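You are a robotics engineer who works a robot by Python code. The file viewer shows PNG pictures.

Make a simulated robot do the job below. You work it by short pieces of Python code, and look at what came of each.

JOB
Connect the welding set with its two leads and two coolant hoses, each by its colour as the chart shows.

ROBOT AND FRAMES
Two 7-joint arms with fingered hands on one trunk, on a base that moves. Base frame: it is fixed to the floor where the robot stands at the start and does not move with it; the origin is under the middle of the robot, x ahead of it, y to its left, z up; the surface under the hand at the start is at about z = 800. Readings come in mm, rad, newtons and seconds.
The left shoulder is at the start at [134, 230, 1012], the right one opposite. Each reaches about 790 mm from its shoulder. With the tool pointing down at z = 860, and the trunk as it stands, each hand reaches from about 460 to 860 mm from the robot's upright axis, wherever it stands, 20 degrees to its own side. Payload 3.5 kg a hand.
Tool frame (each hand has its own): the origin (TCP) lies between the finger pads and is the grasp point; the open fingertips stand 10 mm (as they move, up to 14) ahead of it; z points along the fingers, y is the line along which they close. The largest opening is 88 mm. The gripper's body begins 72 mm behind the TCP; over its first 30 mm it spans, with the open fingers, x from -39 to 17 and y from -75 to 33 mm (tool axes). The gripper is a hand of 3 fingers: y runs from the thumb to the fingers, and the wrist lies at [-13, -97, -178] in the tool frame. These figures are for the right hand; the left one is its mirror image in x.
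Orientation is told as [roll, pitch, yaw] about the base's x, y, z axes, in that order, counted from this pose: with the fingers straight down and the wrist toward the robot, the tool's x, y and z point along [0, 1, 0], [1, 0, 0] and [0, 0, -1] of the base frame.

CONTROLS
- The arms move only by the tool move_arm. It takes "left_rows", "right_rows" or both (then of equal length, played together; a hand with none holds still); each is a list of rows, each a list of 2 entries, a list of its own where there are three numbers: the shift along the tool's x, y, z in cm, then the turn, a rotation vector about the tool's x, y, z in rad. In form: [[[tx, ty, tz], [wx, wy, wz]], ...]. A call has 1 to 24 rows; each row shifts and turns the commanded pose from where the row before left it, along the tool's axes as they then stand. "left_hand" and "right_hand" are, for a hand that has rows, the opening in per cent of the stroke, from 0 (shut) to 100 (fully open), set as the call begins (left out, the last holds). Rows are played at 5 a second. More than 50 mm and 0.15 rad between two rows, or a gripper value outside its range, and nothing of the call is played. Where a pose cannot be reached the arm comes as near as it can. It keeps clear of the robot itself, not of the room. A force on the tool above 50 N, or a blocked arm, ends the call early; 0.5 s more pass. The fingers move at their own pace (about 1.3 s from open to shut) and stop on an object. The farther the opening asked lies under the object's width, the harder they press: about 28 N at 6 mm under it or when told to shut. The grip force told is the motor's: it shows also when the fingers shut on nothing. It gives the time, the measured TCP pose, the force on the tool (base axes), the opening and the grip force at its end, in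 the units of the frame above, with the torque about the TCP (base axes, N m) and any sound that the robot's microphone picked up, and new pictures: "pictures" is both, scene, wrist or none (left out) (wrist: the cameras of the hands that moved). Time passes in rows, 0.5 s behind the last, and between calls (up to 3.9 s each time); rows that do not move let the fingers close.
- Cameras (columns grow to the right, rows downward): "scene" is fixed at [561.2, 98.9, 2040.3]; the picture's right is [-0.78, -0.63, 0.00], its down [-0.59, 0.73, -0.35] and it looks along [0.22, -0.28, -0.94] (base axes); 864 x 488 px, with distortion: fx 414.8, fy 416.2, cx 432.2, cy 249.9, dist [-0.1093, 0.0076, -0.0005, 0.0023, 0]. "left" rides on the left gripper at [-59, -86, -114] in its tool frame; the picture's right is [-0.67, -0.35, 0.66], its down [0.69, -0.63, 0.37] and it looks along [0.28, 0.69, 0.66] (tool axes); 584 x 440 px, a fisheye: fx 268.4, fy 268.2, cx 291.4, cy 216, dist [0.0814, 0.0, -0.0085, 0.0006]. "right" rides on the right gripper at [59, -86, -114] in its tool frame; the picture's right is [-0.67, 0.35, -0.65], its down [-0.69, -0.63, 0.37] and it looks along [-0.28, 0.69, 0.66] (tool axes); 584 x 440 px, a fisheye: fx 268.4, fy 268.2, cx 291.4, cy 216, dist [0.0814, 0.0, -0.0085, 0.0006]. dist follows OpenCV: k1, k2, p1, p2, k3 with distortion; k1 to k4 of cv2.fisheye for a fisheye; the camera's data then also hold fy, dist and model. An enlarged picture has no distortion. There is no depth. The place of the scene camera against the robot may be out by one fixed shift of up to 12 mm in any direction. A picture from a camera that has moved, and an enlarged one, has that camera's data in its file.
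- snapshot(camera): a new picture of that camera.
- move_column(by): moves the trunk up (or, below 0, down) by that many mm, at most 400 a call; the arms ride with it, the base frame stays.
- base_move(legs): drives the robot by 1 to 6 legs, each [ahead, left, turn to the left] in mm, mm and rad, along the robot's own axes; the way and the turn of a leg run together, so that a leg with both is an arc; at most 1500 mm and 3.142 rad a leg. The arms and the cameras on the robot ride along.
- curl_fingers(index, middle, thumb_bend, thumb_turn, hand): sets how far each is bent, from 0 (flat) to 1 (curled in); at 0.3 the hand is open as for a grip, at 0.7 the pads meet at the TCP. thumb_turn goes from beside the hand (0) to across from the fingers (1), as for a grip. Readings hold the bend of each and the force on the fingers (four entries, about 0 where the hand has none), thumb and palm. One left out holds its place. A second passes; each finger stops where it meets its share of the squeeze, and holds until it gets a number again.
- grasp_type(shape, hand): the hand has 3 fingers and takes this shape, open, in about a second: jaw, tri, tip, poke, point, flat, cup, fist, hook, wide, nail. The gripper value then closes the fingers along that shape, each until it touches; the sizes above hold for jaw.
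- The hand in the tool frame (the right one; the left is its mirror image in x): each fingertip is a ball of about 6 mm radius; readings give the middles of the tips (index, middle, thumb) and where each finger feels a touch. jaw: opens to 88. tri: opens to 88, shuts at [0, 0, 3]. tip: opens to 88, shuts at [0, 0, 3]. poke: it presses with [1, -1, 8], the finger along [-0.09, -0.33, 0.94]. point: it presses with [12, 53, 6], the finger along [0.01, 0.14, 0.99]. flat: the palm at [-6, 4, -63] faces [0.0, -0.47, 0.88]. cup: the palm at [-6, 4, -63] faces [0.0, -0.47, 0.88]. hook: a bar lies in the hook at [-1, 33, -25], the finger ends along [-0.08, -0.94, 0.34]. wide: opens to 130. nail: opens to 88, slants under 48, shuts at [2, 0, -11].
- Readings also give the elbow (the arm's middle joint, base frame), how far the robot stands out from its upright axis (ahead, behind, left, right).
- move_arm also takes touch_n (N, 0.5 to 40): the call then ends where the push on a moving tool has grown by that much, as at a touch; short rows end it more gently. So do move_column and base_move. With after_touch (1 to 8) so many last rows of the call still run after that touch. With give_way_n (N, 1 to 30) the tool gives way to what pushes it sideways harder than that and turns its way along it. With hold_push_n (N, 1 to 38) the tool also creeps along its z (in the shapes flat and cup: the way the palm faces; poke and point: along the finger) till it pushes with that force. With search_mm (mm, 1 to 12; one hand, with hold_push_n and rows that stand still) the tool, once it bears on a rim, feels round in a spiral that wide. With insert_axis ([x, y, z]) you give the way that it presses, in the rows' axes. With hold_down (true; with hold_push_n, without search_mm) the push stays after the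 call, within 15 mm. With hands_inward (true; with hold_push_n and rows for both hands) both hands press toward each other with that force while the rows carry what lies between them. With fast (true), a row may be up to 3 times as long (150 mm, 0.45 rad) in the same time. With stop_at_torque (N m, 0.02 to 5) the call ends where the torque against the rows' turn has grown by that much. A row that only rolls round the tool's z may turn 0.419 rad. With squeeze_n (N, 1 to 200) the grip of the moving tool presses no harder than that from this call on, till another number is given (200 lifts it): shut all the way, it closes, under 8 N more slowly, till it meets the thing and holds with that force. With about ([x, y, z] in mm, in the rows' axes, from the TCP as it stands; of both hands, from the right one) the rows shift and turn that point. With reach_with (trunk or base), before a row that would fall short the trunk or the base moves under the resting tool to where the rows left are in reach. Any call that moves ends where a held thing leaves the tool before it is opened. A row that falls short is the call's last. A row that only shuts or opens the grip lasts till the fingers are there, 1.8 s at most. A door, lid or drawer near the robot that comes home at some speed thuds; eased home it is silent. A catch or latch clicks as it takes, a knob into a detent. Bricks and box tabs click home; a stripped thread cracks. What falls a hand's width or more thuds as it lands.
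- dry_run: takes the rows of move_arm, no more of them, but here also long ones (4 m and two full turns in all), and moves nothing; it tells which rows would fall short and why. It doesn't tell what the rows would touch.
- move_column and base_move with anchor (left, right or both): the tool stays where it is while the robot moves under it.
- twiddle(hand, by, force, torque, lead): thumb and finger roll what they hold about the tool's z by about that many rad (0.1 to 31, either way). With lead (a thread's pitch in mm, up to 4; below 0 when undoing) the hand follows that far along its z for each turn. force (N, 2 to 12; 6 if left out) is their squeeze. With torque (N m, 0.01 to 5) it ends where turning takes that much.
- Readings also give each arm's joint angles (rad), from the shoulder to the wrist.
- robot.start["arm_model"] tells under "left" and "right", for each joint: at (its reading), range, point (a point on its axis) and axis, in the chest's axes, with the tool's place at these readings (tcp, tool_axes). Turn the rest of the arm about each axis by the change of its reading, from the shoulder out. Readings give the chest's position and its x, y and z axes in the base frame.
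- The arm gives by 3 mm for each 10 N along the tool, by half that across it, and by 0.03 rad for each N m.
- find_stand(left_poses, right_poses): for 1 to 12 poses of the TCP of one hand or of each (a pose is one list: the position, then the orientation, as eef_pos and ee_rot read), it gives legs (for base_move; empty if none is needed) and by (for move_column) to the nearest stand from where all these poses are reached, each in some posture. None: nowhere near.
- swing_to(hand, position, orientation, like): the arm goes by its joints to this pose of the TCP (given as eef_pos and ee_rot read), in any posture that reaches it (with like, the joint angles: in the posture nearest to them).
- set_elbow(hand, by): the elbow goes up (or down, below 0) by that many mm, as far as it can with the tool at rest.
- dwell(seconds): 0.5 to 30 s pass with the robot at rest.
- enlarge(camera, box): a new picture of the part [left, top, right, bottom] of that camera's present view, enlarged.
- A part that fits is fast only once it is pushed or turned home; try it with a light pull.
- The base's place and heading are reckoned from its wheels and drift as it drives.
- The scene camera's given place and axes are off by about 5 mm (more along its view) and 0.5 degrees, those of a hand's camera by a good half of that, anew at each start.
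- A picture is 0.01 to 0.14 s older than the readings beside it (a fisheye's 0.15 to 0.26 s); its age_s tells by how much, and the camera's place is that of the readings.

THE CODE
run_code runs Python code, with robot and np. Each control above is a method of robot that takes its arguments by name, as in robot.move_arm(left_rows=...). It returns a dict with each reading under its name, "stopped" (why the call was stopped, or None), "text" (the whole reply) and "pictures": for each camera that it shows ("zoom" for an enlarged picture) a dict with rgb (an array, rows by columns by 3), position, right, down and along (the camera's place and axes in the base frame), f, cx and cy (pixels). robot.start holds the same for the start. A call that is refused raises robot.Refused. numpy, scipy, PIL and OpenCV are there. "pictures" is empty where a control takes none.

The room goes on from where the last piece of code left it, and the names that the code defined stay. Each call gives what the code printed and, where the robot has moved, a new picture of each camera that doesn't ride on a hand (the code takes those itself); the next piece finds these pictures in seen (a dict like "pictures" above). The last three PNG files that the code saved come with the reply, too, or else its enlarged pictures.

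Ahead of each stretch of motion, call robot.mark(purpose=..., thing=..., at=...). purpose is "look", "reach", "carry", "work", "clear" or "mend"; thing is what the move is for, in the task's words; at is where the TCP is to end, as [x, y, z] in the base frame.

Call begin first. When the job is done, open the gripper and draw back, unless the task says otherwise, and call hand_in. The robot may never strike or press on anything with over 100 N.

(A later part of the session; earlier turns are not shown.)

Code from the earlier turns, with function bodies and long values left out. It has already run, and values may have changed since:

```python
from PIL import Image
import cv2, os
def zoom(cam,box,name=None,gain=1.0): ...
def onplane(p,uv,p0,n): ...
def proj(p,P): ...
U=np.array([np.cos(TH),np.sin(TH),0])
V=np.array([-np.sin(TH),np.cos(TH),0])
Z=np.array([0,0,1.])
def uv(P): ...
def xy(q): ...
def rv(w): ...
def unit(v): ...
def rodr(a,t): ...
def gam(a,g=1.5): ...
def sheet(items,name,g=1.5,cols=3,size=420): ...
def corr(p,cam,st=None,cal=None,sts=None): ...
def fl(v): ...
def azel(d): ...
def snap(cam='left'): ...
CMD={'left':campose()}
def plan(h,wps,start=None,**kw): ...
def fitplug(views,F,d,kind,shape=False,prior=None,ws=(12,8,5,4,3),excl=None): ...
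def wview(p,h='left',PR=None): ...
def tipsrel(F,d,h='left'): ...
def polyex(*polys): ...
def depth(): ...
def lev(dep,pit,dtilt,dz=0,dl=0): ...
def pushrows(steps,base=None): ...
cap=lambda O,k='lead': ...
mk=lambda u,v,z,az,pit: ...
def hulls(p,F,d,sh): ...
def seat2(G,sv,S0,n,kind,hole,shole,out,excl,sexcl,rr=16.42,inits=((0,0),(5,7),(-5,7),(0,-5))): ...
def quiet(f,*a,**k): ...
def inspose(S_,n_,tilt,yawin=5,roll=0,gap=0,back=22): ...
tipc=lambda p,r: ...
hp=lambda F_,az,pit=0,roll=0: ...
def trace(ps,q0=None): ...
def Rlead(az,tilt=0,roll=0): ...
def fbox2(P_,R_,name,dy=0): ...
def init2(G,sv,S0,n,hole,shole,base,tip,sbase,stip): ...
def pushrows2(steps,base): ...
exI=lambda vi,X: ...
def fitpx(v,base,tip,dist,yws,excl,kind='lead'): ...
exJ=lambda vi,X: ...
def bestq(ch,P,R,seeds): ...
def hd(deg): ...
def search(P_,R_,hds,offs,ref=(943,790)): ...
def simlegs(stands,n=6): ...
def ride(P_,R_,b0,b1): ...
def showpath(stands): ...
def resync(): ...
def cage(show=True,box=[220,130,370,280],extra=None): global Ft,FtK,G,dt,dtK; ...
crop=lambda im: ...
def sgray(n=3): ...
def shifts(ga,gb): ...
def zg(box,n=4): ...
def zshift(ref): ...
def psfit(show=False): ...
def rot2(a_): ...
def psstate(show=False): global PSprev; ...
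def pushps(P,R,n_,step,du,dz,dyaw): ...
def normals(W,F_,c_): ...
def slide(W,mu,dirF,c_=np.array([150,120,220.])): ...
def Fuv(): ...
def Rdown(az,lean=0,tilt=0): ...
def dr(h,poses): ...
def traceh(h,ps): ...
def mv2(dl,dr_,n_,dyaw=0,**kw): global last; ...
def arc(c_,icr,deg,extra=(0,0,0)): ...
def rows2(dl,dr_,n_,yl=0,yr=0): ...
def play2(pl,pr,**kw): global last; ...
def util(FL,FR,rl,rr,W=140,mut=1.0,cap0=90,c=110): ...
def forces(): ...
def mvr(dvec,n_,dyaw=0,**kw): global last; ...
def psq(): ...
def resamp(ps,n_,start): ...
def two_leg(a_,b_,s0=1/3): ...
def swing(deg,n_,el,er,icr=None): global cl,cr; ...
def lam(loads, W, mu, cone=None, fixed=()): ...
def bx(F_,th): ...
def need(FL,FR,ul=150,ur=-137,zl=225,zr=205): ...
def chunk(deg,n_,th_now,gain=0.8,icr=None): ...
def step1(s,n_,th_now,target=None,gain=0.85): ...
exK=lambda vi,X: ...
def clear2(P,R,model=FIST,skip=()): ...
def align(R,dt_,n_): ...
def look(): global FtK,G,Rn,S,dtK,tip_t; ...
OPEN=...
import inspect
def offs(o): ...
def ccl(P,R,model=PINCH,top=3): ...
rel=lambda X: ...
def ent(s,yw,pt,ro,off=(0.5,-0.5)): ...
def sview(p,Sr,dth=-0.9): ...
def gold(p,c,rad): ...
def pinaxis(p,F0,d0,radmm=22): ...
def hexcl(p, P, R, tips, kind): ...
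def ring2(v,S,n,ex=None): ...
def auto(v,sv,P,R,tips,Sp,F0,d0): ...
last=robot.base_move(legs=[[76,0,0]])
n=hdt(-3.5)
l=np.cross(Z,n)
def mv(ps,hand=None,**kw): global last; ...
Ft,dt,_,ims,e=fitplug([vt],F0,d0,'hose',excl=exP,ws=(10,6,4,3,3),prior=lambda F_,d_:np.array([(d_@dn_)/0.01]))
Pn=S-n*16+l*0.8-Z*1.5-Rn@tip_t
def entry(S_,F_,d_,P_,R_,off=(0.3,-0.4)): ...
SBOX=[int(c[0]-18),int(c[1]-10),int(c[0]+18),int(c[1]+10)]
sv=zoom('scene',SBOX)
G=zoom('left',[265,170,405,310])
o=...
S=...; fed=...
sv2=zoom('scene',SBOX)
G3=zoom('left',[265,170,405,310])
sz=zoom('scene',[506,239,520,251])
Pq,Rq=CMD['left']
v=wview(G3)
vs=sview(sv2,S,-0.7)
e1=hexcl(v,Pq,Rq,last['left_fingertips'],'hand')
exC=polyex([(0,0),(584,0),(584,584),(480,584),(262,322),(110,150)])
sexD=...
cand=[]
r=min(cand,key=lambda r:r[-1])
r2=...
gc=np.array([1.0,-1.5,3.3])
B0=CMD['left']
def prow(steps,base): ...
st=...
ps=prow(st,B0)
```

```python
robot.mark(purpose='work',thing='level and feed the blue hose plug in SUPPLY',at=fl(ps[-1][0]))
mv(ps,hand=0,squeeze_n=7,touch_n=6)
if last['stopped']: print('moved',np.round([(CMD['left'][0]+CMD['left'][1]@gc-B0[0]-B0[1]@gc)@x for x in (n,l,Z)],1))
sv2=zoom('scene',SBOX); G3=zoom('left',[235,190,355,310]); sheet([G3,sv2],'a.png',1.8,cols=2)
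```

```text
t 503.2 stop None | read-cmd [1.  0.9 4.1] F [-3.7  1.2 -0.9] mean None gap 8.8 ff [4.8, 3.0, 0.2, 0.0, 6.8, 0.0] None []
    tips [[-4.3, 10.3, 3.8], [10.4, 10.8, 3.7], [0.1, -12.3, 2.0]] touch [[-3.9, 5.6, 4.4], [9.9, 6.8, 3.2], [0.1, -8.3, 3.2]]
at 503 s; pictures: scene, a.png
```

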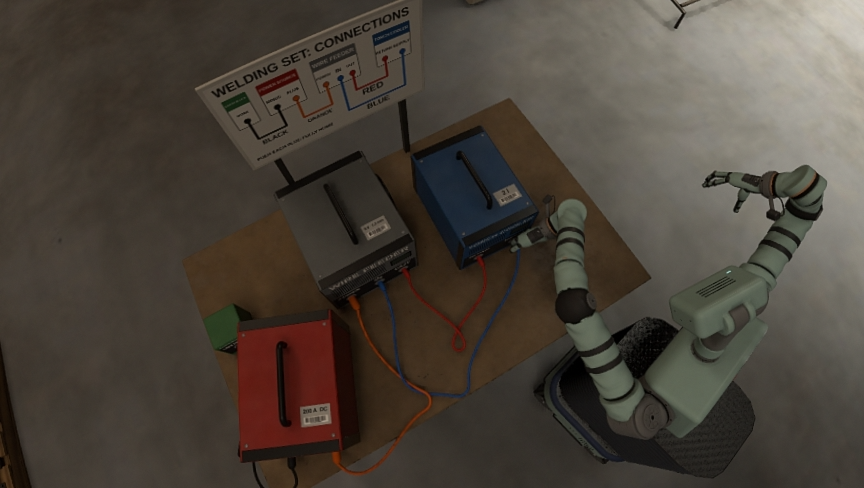

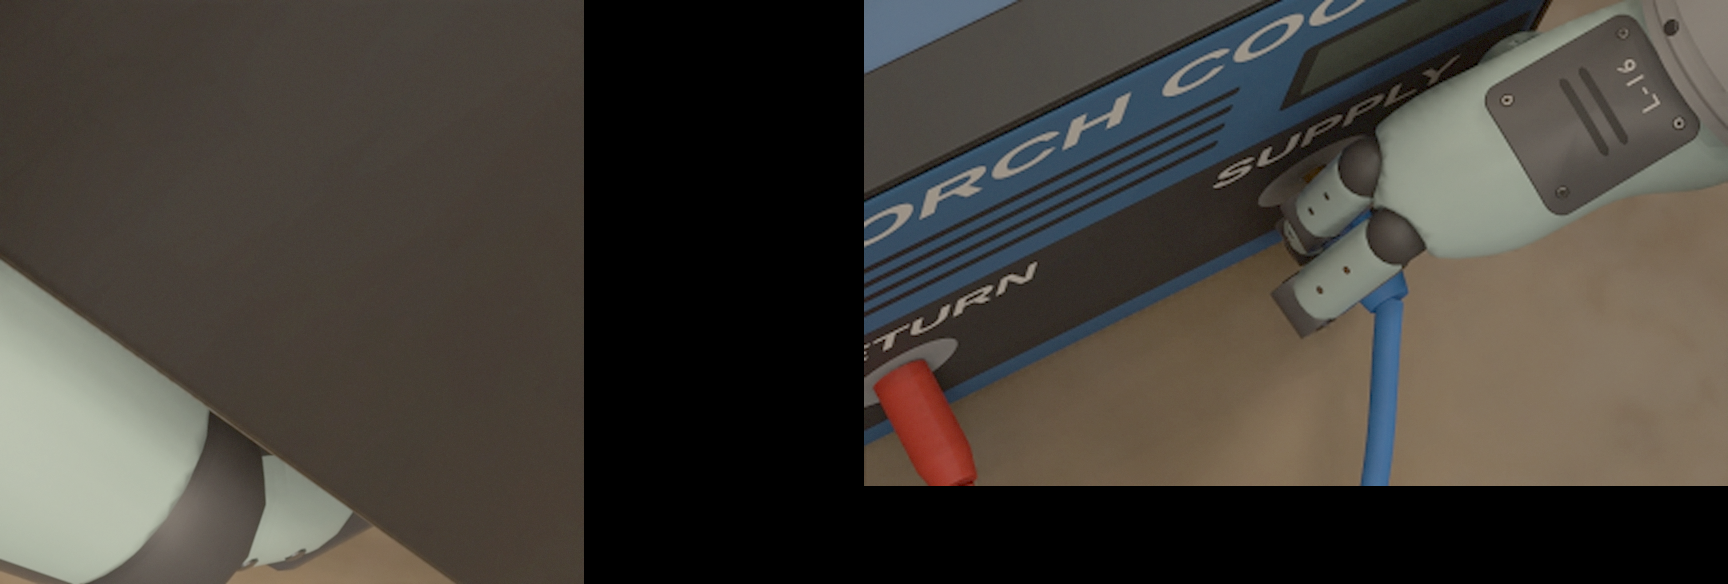

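```python
sv2=zoom('scene',SBOX); vs=sview(sv2,S,-0.7)
sexE=polyex([(415,225),(455,180),(480,135),(520,125),(600,60),(864,0),(864,260),(600,262),(545,262),(440,340),(405,295),(440,262)],[(425,180),(470,150),(440,130),(400,170)])
out=[]
for pt in (-3,0,3):
    d0=unit(n+Z*np.tan(np.radians(pt)))
    r2=fitplug([vs],S+d0*(8-14),d0,'hose',excl=sexE,ws=(8,5,3),prior=lambda F_,d_:np.r_[np.cross(S-F_,d_)/0.1,(d_[2]-d0[2])/0.003]); print(pt,np.round([(r2[0]-S)@n,(r2[0]-S)@l,(r2[0]-S)[2]],1),azel(r2[1]),round(r2[-1],3))
    if pt==0: im=r2[3][0]
crop=lambda a:cv2.resize(a[110:350,370:610].astype(np.uint8),None,fx=2.5,fy=2.5,interpolation=cv2.INTER_CUBIC)
sheet([crop(sv2['rgb']),crop(im)],'a.png',1.8,cols=2)
pr=snap('right'); print(proj(corr(pr,'right'),S))
```

```text
-3 [-7.2  0.4  0.4] (-6.7, -3.0) 0.104
0 [-6.6  0.3 -0. ] (-5.7, -0.0) 0.107
3 [-6.3  0.1 -0.3] (-4.5, 3.0) 0.097
[[132.954  50.474]]
at 503 s; pictures: a.png
```

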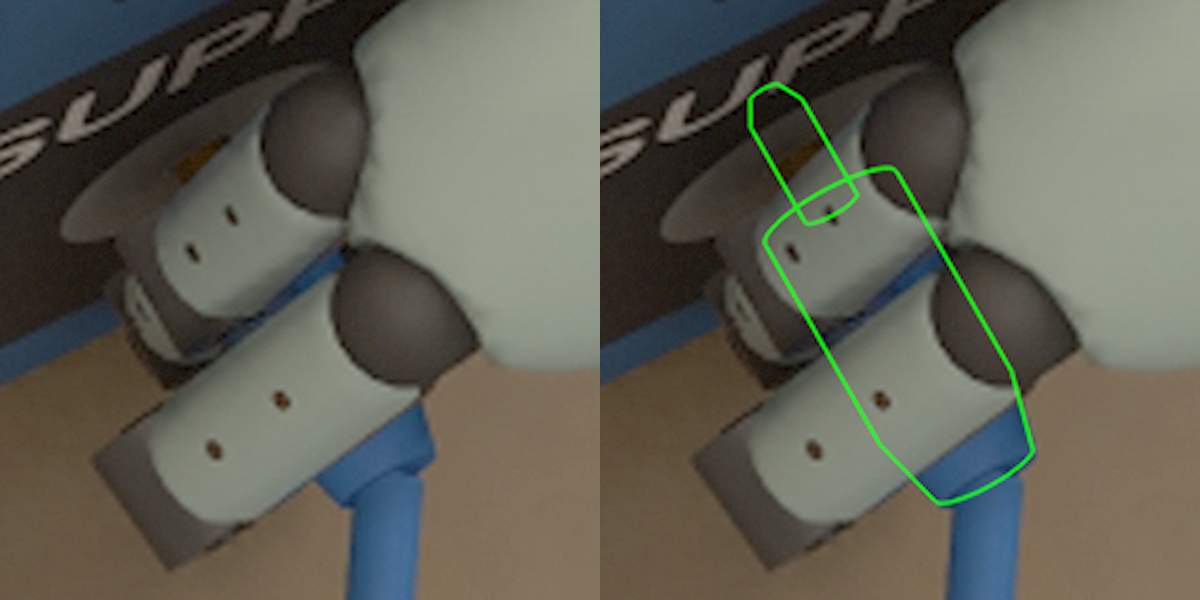

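```python
B1=CMD['left']
pa=prow([(-0.5,-0.2,0.1,0,-2.5,0),(-0.8,-0.4,0.2,0,-5,0),(-0.8,-0.5,0.2,0,-7,0)],B1)
st=[(-0.3,-0.5,0.1,0,-7,0),(0.5,-0.55,0,0,-7,0)]+[(0.5+2.3*k,-0.55-0.32*k,-0.12*k,0.35*k,-7,0) for k in range(1,8)]
pb=prow(st,B1); print(ccl(*prow([(8,-2,0,2,-7,0)],B1)[0],top=6),dr('left',pa+pb))
robot.mark(purpose='work',thing='press the blue hose plug home in SUPPLY',at=fl(B1[0]+n*7))
mv(pa,hand=0,squeeze_n=6)
mv(pb,hand=0,squeeze_n=20,touch_n=21)
print([ln for ln in last['text'].split('\n') if 'heard' in ln or 'stop' in ln]); print(uv(np.array(last['left_wrist_torque'])))
print('moved',np.round([(CMD['left'][0]+CMD['left'][1]@gc-B1[0]-B1[1]@gc)@x for x in (n,l,Z)],1))
sv2=zoom('scene',SBOX); G3=zoom('left',[235,190,355,310]); sheet([G3,sv2],'a.png',1.8,cols=2)
```

```text
[(4.8, 0), (6.0, 2), (6.2, 6), (10.4, 3), (10.4, 7), (15.5, 5)] every row is in reach
t 504.3 stop None | read-cmd [ 0.6 -0.1  3.5] F [-2.4  0.4 -0.6] mean None gap 8.4 ff [3.1, 3.3, 0.1, 0.1, 5.9, 0.0] None []
    tips [[-5.0, 9.1, 4.2], [10.4, 10.8, 3.7], [0.1, -12.0, 2.9]] touch [[-4.5, 6.3, 5.4], [9.8, 7.3, 3.0], [0.0, -7.6, 3.9]]
t 506.8 stop stopped in row 9 (left hand): the force on the tool changed by as much as was asked; the commanded pose now lies on the row's line, as far along as the tool got | read-cmd [0.3 1.2 2. ] F [-12.7   3.4   3.6] mean None gap 7.7 ff [15.6, 7.2, 0.0, 0.0, 16.0, 0.0] snap []
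    tips [[-6.7, 7.9, 2.7], [9.5, 11.5, 2.9], [3.0, -8.7, 2.0]] touch [[-7.9, 5.8, 6.1], [8.3, 9.4, 3.2], [2.5, -5.7, 3.7]]
['heard: snap', 'stops so far: 2, the hardest at 54 N', "stopped in row 9 (left hand): the force on the tool changed by as much as was asked; the commanded pose now lies on the row's line, as far along as the tool got"]
[0.031 0.087 0.13 ]
moved [10.3 -1.6  3. ]
at 507 s; pictures: scene, a.png
```

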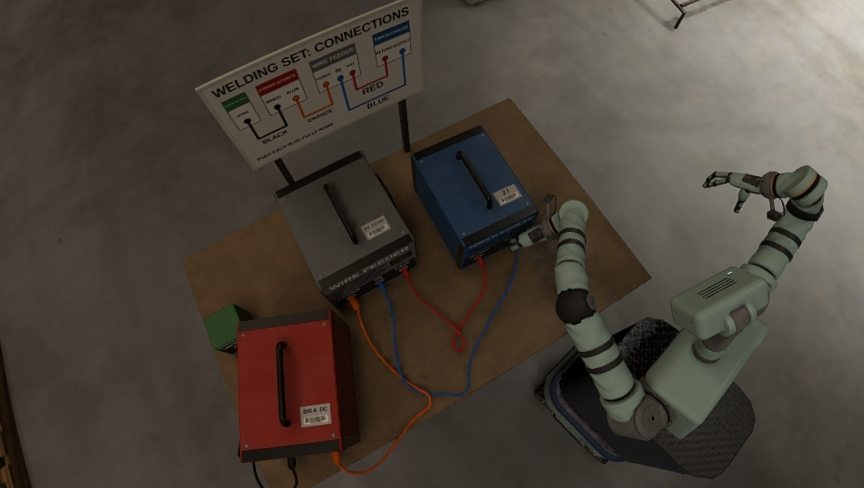

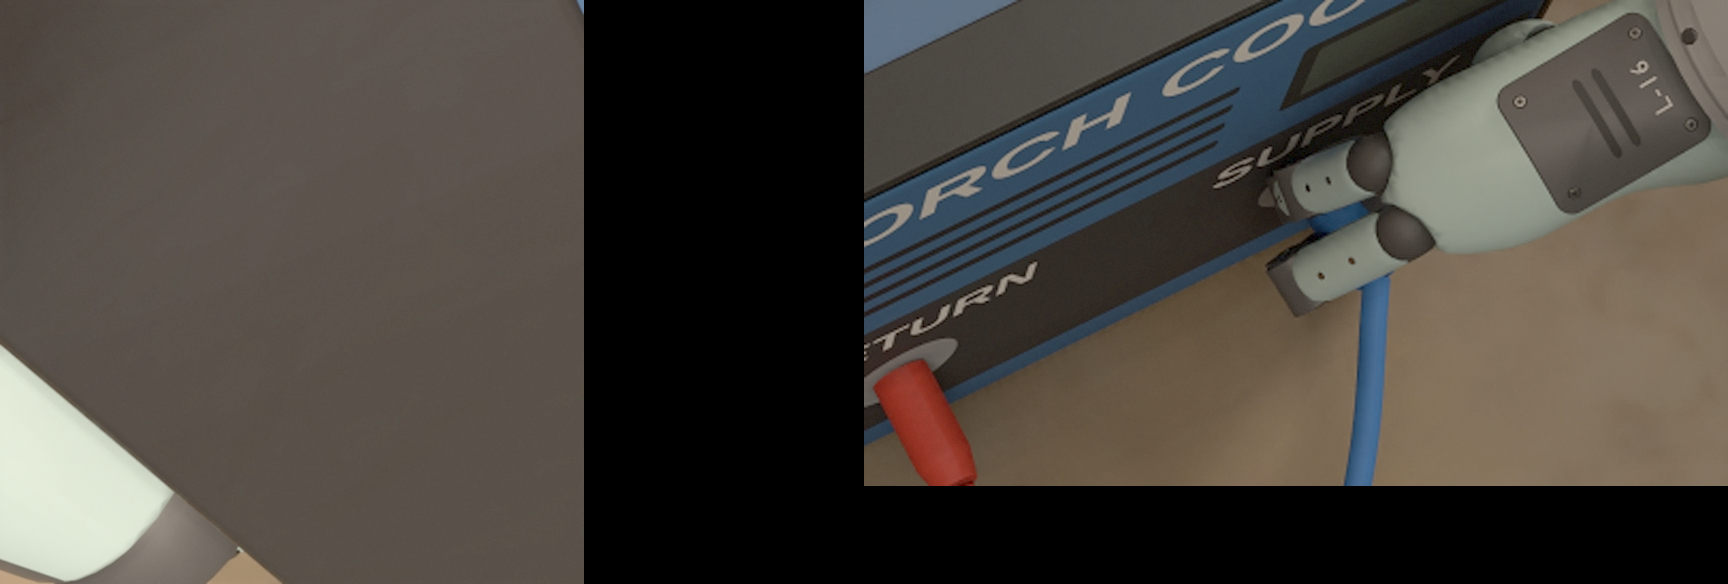

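```python
B2=CMD['left']
robot.mark(purpose='work',thing='light pull on the blue plug in SUPPLY',at=fl(B2[0]-n*10))
pp=prow([(-3.5,0.5,0.2,-0.5,0,0),(-7,1.0,0.4,-1,0,0),(-10,1.4,0.5,-1.4,0,0),(-10,1.4,0.5,-1.4,0,0),(-10,1.4,0.5,-1.4,0,0)],B2)
mv(pp,hand=0,squeeze_n=15)
sv2=zoom('scene',SBOX); sheet([sv2],'a.png',1.8)
```

```text
t 508.3 stop None | read-cmd [ 7.1 -0.1  1.3] F [10.  -1.7  2.9] mean [11.5 -1.4  3.4] gap 7.2 ff [7.9, 3.9, 0.0, 0.0, 11.8, 0.0] None []
    tips [[-5.2, 7.6, 3.6], [9.3, 11.2, 2.8], [1.5, -11.3, 2.3]] touch [[-4.6, 5.2, 5.4], [9.4, 6.6, 4.0], [0.7, -6.7, 4.6]]
at 508 s; pictures: scene, a.png
```

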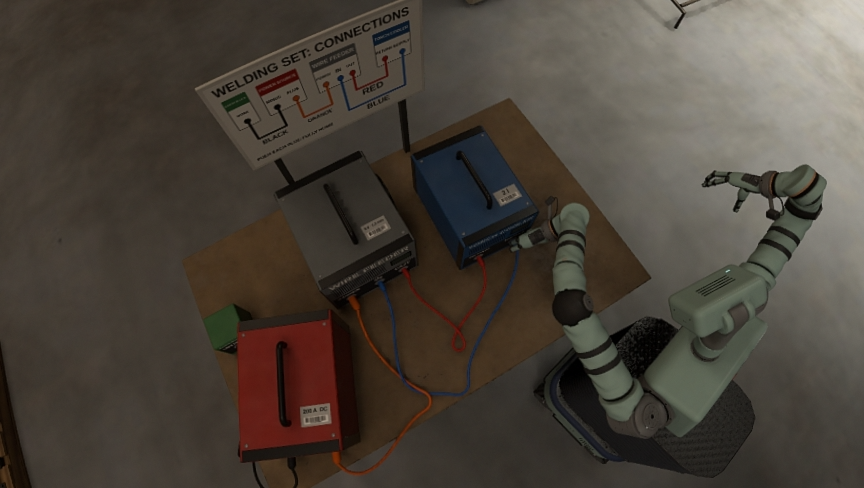

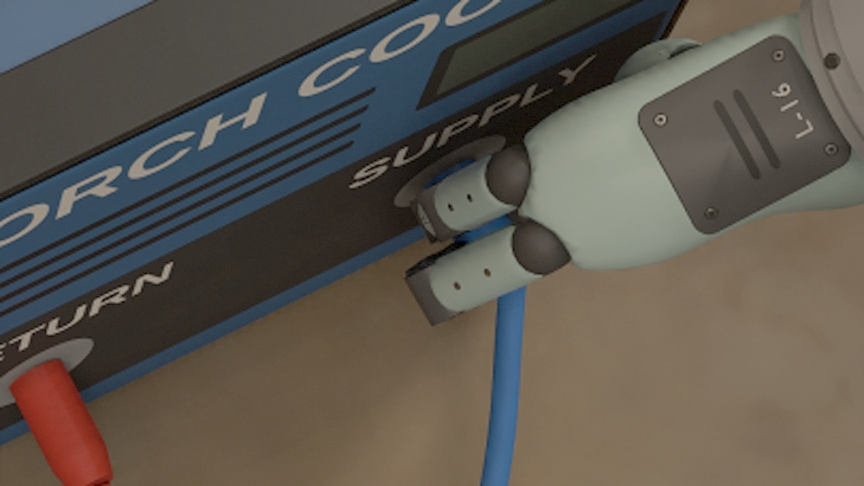

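```python
P3,R3=CMD['left']; Pr=P3+n*4.2
Rend=rodr(Z,np.radians(-35))@R3@rv(np.array([0,np.radians(-5),0])); Pend=xy([590,-150,985])
p1=[(Pr,R3),(Pr,R3),(Pr-n*0.5,R3),(Pr-n*3+Z*7,R3),(Pr-n*9+Z*20,R3),(Pr-n*22+Z*36,R3)]
p2=plan('left',[(Pend,Rend)],start=p1[-1],vmax=38,wmax=0.12,blend=40)
for a,b in p1+p2: print(uv(a).round(0),ccl(a,b,OPEN,top=2))
t=dr('left',p1+p2); print(t)
if t.startswith('every'):
    robot.mark(purpose='clear',thing='blue hose plug in SUPPLY',at=fl(Pend))
    mv(p1,hand=40,squeeze_n=200,touch_n=None) if False else mv(p1,hand=40,squeeze_n=200)
    if not last['stopped']: mv(p2,hand=100)
    w=snap('left'); sv2=zoom('scene',SBOX); sheet([w,sv2],'a.png',1.6,cols=2)
```

```text
[ 766. -150.  860.] [(7.6, 2), (9.3, 5)]
[ 766. -150.  860.] [(7.6, 2), (9.3, 5)]
[ 766. -150.  860.] [(8.1, 2), (9.8, 5)]
[ 763. -149.  868.] [(10.6, 2), (12.3, 5)]
[ 757. -149.  880.] [(16.6, 2), (18.3, 5)]
[ 744. -148.  896.] [(28.2, 14), (28.9, 12)]
[ 733. -148.  903.] [(37.8, 12), (42.2, 0)]
[ 707. -149.  918.] [(65.1, 0), (69.8, 12)]
[ 680. -149.  933.] [(88.4, 0), (96.6, 3)]
[ 654. -149.  948.] [(111.7, 0), (119.6, 3)]
[ 628. -150.  963.] [(135.2, 0), (142.6, 3)]
[ 602. -150.  978.] [(158.6, 0), (165.7, 3)]
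[ 590. -150.  985.] [(169.2, 0), (176.5, 3)]
every row is in reach
t 510.6 stop None | read-cmd [ 1.  -1.7 -0.3] F [-0.4  0.1 -0.3] mean None gap 33.7 ff [0.1, 0.0, 0.0, 0.0, 0.0, 0.0] None []
    tips [[-5.2, 22.5, 3.7], [8.8, 23.6, 4.1], [0.2, -23.9, 3.1]] touch None
t 512.4 stop None | read-cmd [ 2.   4.5 -1.3] F [-0.4 -0.3  0.6] mean None gap 82.0 ff [0.0, 0.0, 0.0, 0.0, 0.1, 0.0] None []
    tips [[-4.2, 50.8, 1.5], [9.2, 49.9, 3.3], [-0.5, -51.1, 1.1]] touch None
at 514 s; pictures: scene, a.png
```

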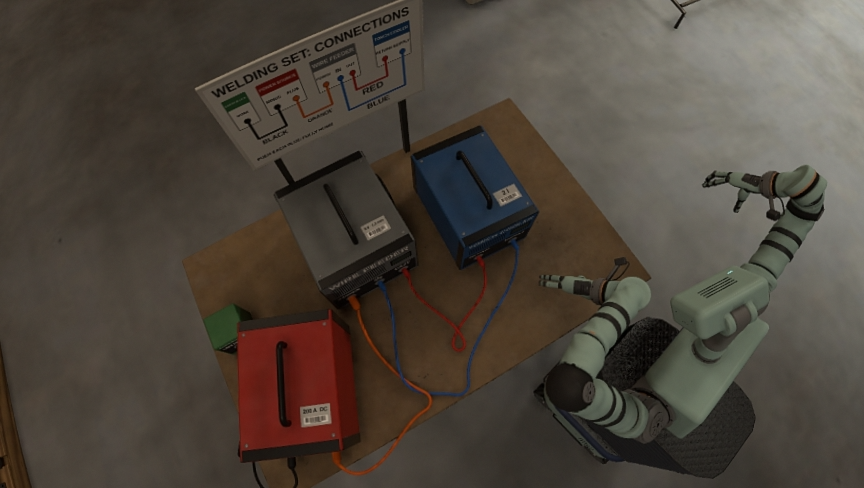

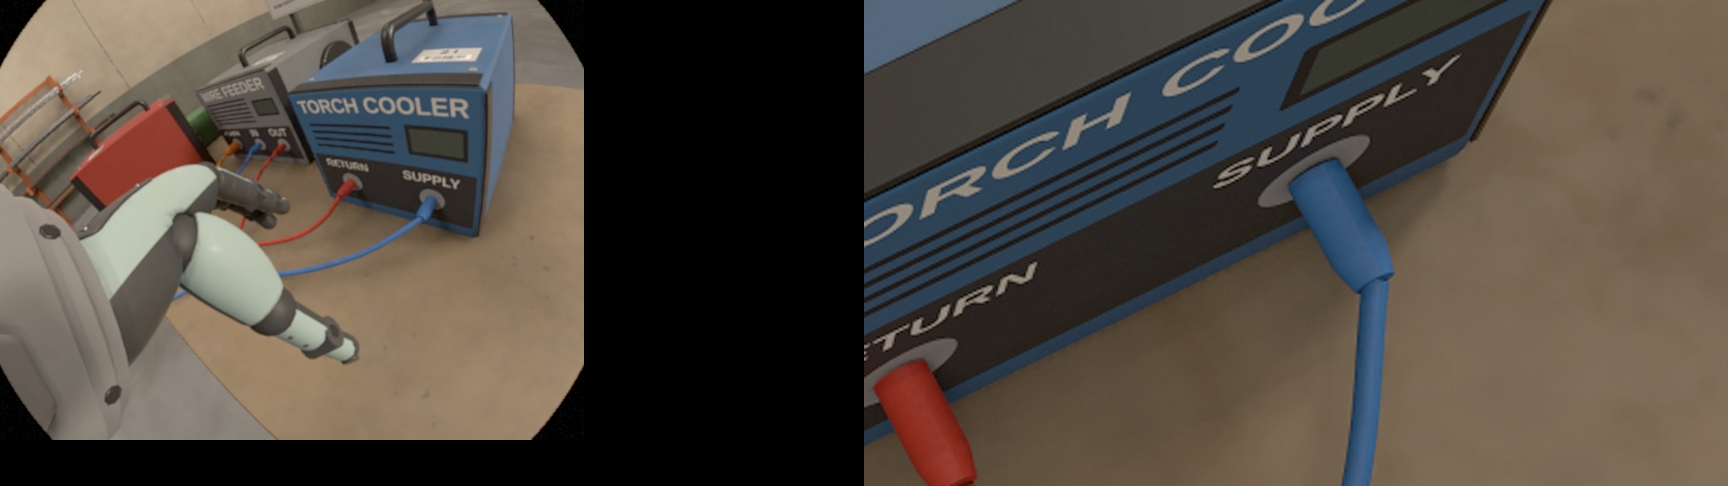

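```python
T_,a_=psstate()
ch=zoom('scene',[190,0,430,170]); fe=zoom('scene',[335,255,425,315]); co=zoom('scene',[460,225,540,275]); ps_=zoom('scene',[265,435,365,487])
sheet([ch,fe,co,ps_],'a.png',1.6,cols=2)
f1=zoom('left',[215,115,305,175]); f2=zoom('left',[330,150,460,235]); sheet([f1,f2],'b.png',1.7,cols=2)
s0=robot.start['pictures']['scene']['rgb'].astype(np.float32); s1=snap('scene')['rgb'].astype(np.float32)
for nm,(x0,y0,x1,y1) in {'feeder':(280,155,415,275),'cooler':(415,125,535,235),'block':(200,303,238,345),'chart':(200,10,420,160)}.items():
    g=lambda s:cv2.cvtColor(s[y0:y1,x0:x1],cv2.COLOR_RGB2GRAY); (dx,dy),r=cv2.phaseCorrelate(g(s0),g(s1)); print(nm,round(dx,2),round(dy,2),'px',round(r,2))
Image.fromarray(np.hstack([gam(s0.astype(np.uint8),1.4)[:,150:680],gam(s1.astype(np.uint8),1.4)[:,150:680]])).save('c.png')
```

```text
screws 4 turn -22.5 deg centre shift [ -9.5 -29.1] corners RL,RR,FR,FL [[893.0, 630.0], [804.0, 407.0], [503.0, 527.0], [591.0, 750.0]] res 0.2
feeder 0.53 -0.02 px 0.97
cooler -0.01 0.01 px 0.98
block 0.21 0.91 px 0.86
chart 0.5 -0.0 px 0.98
at 522 s; pictures: a.png, b.png, c.png
```

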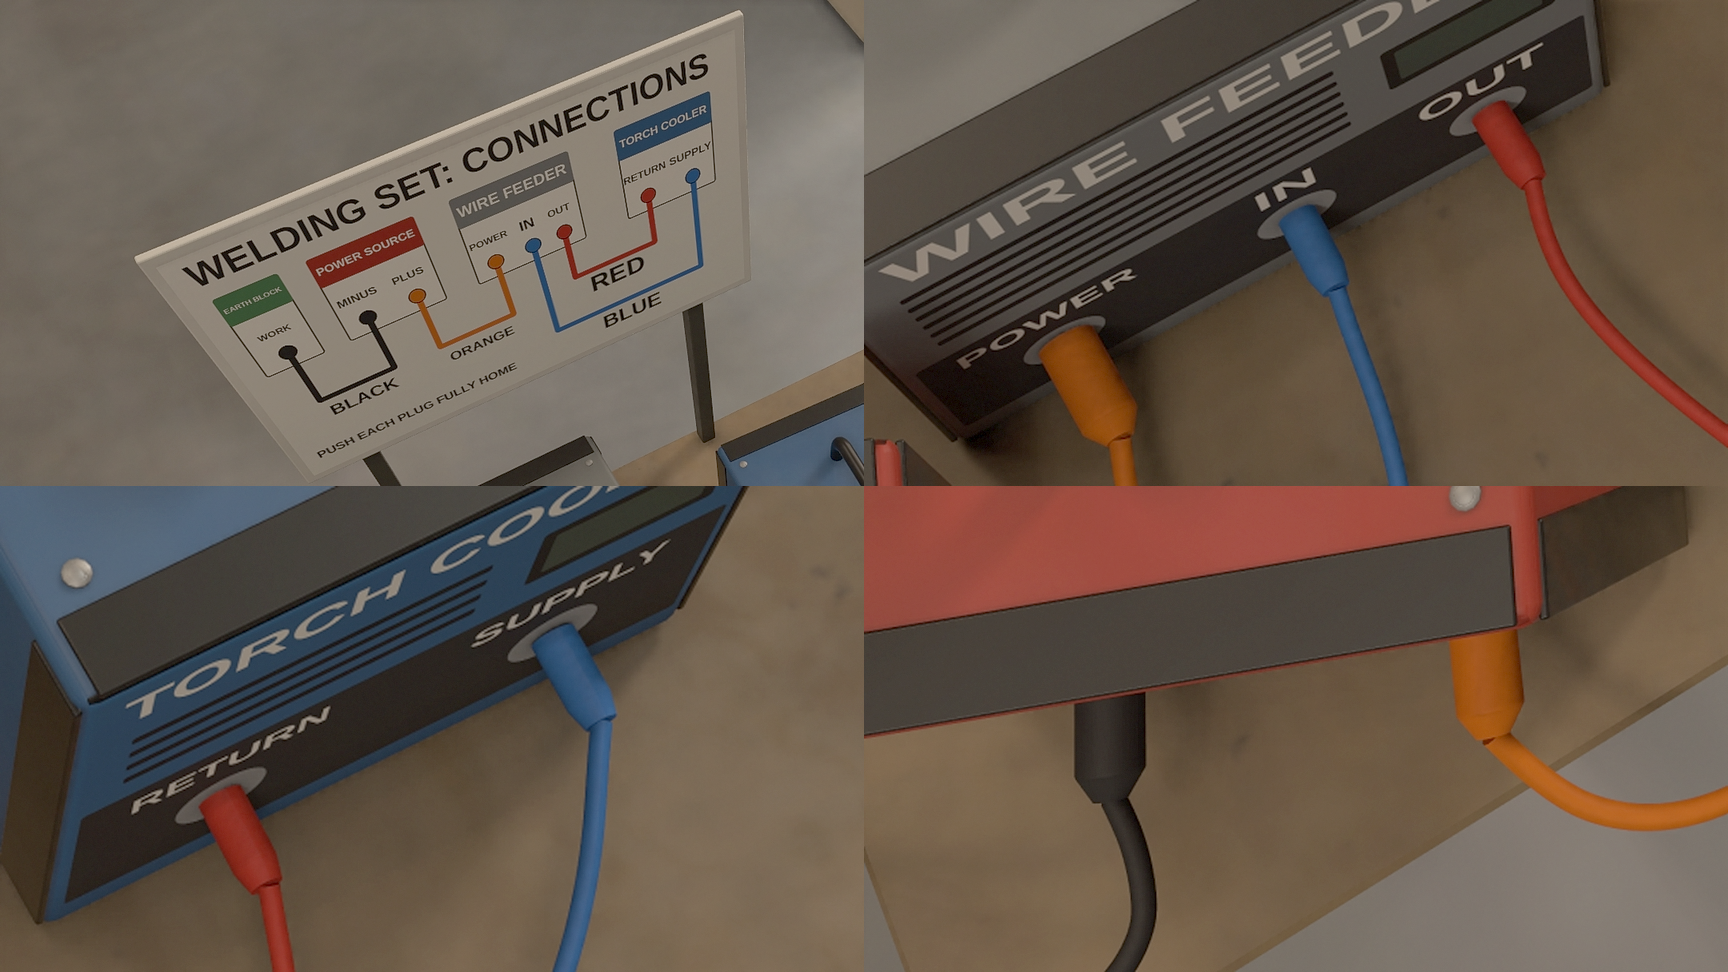

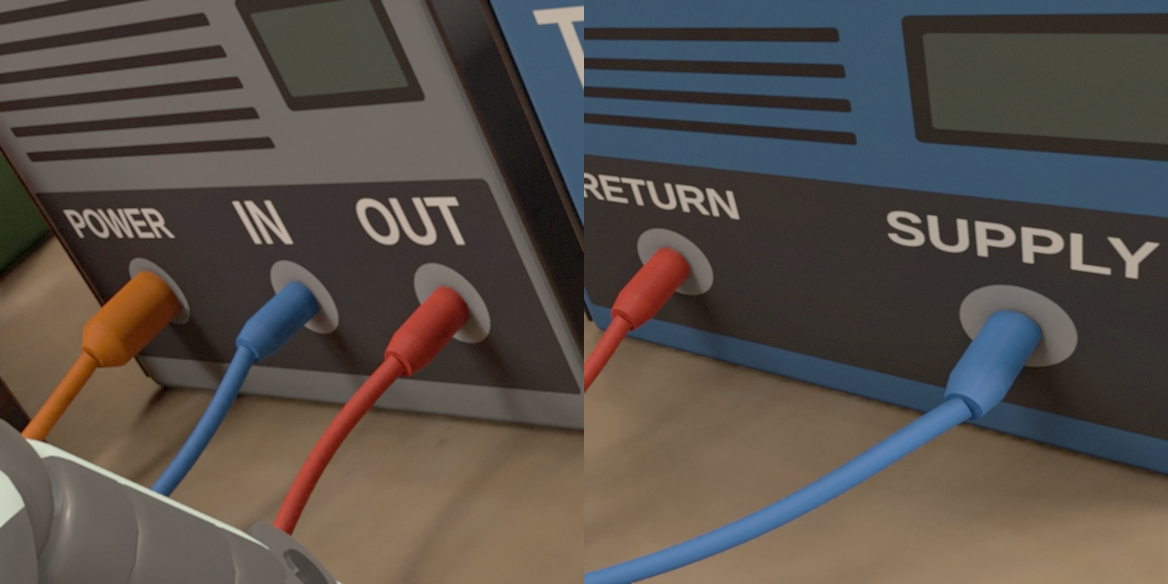

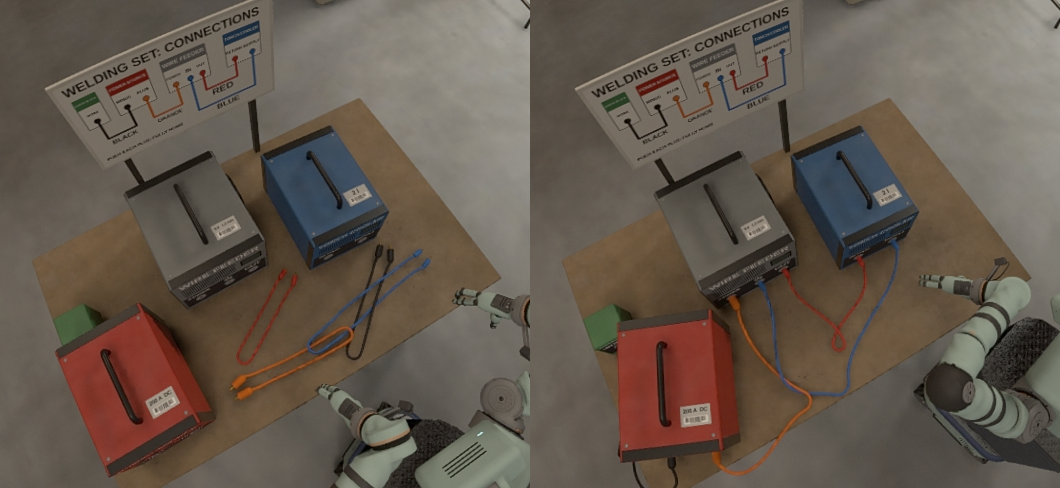

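Request:
hand_in()

```text
Handed in.
```

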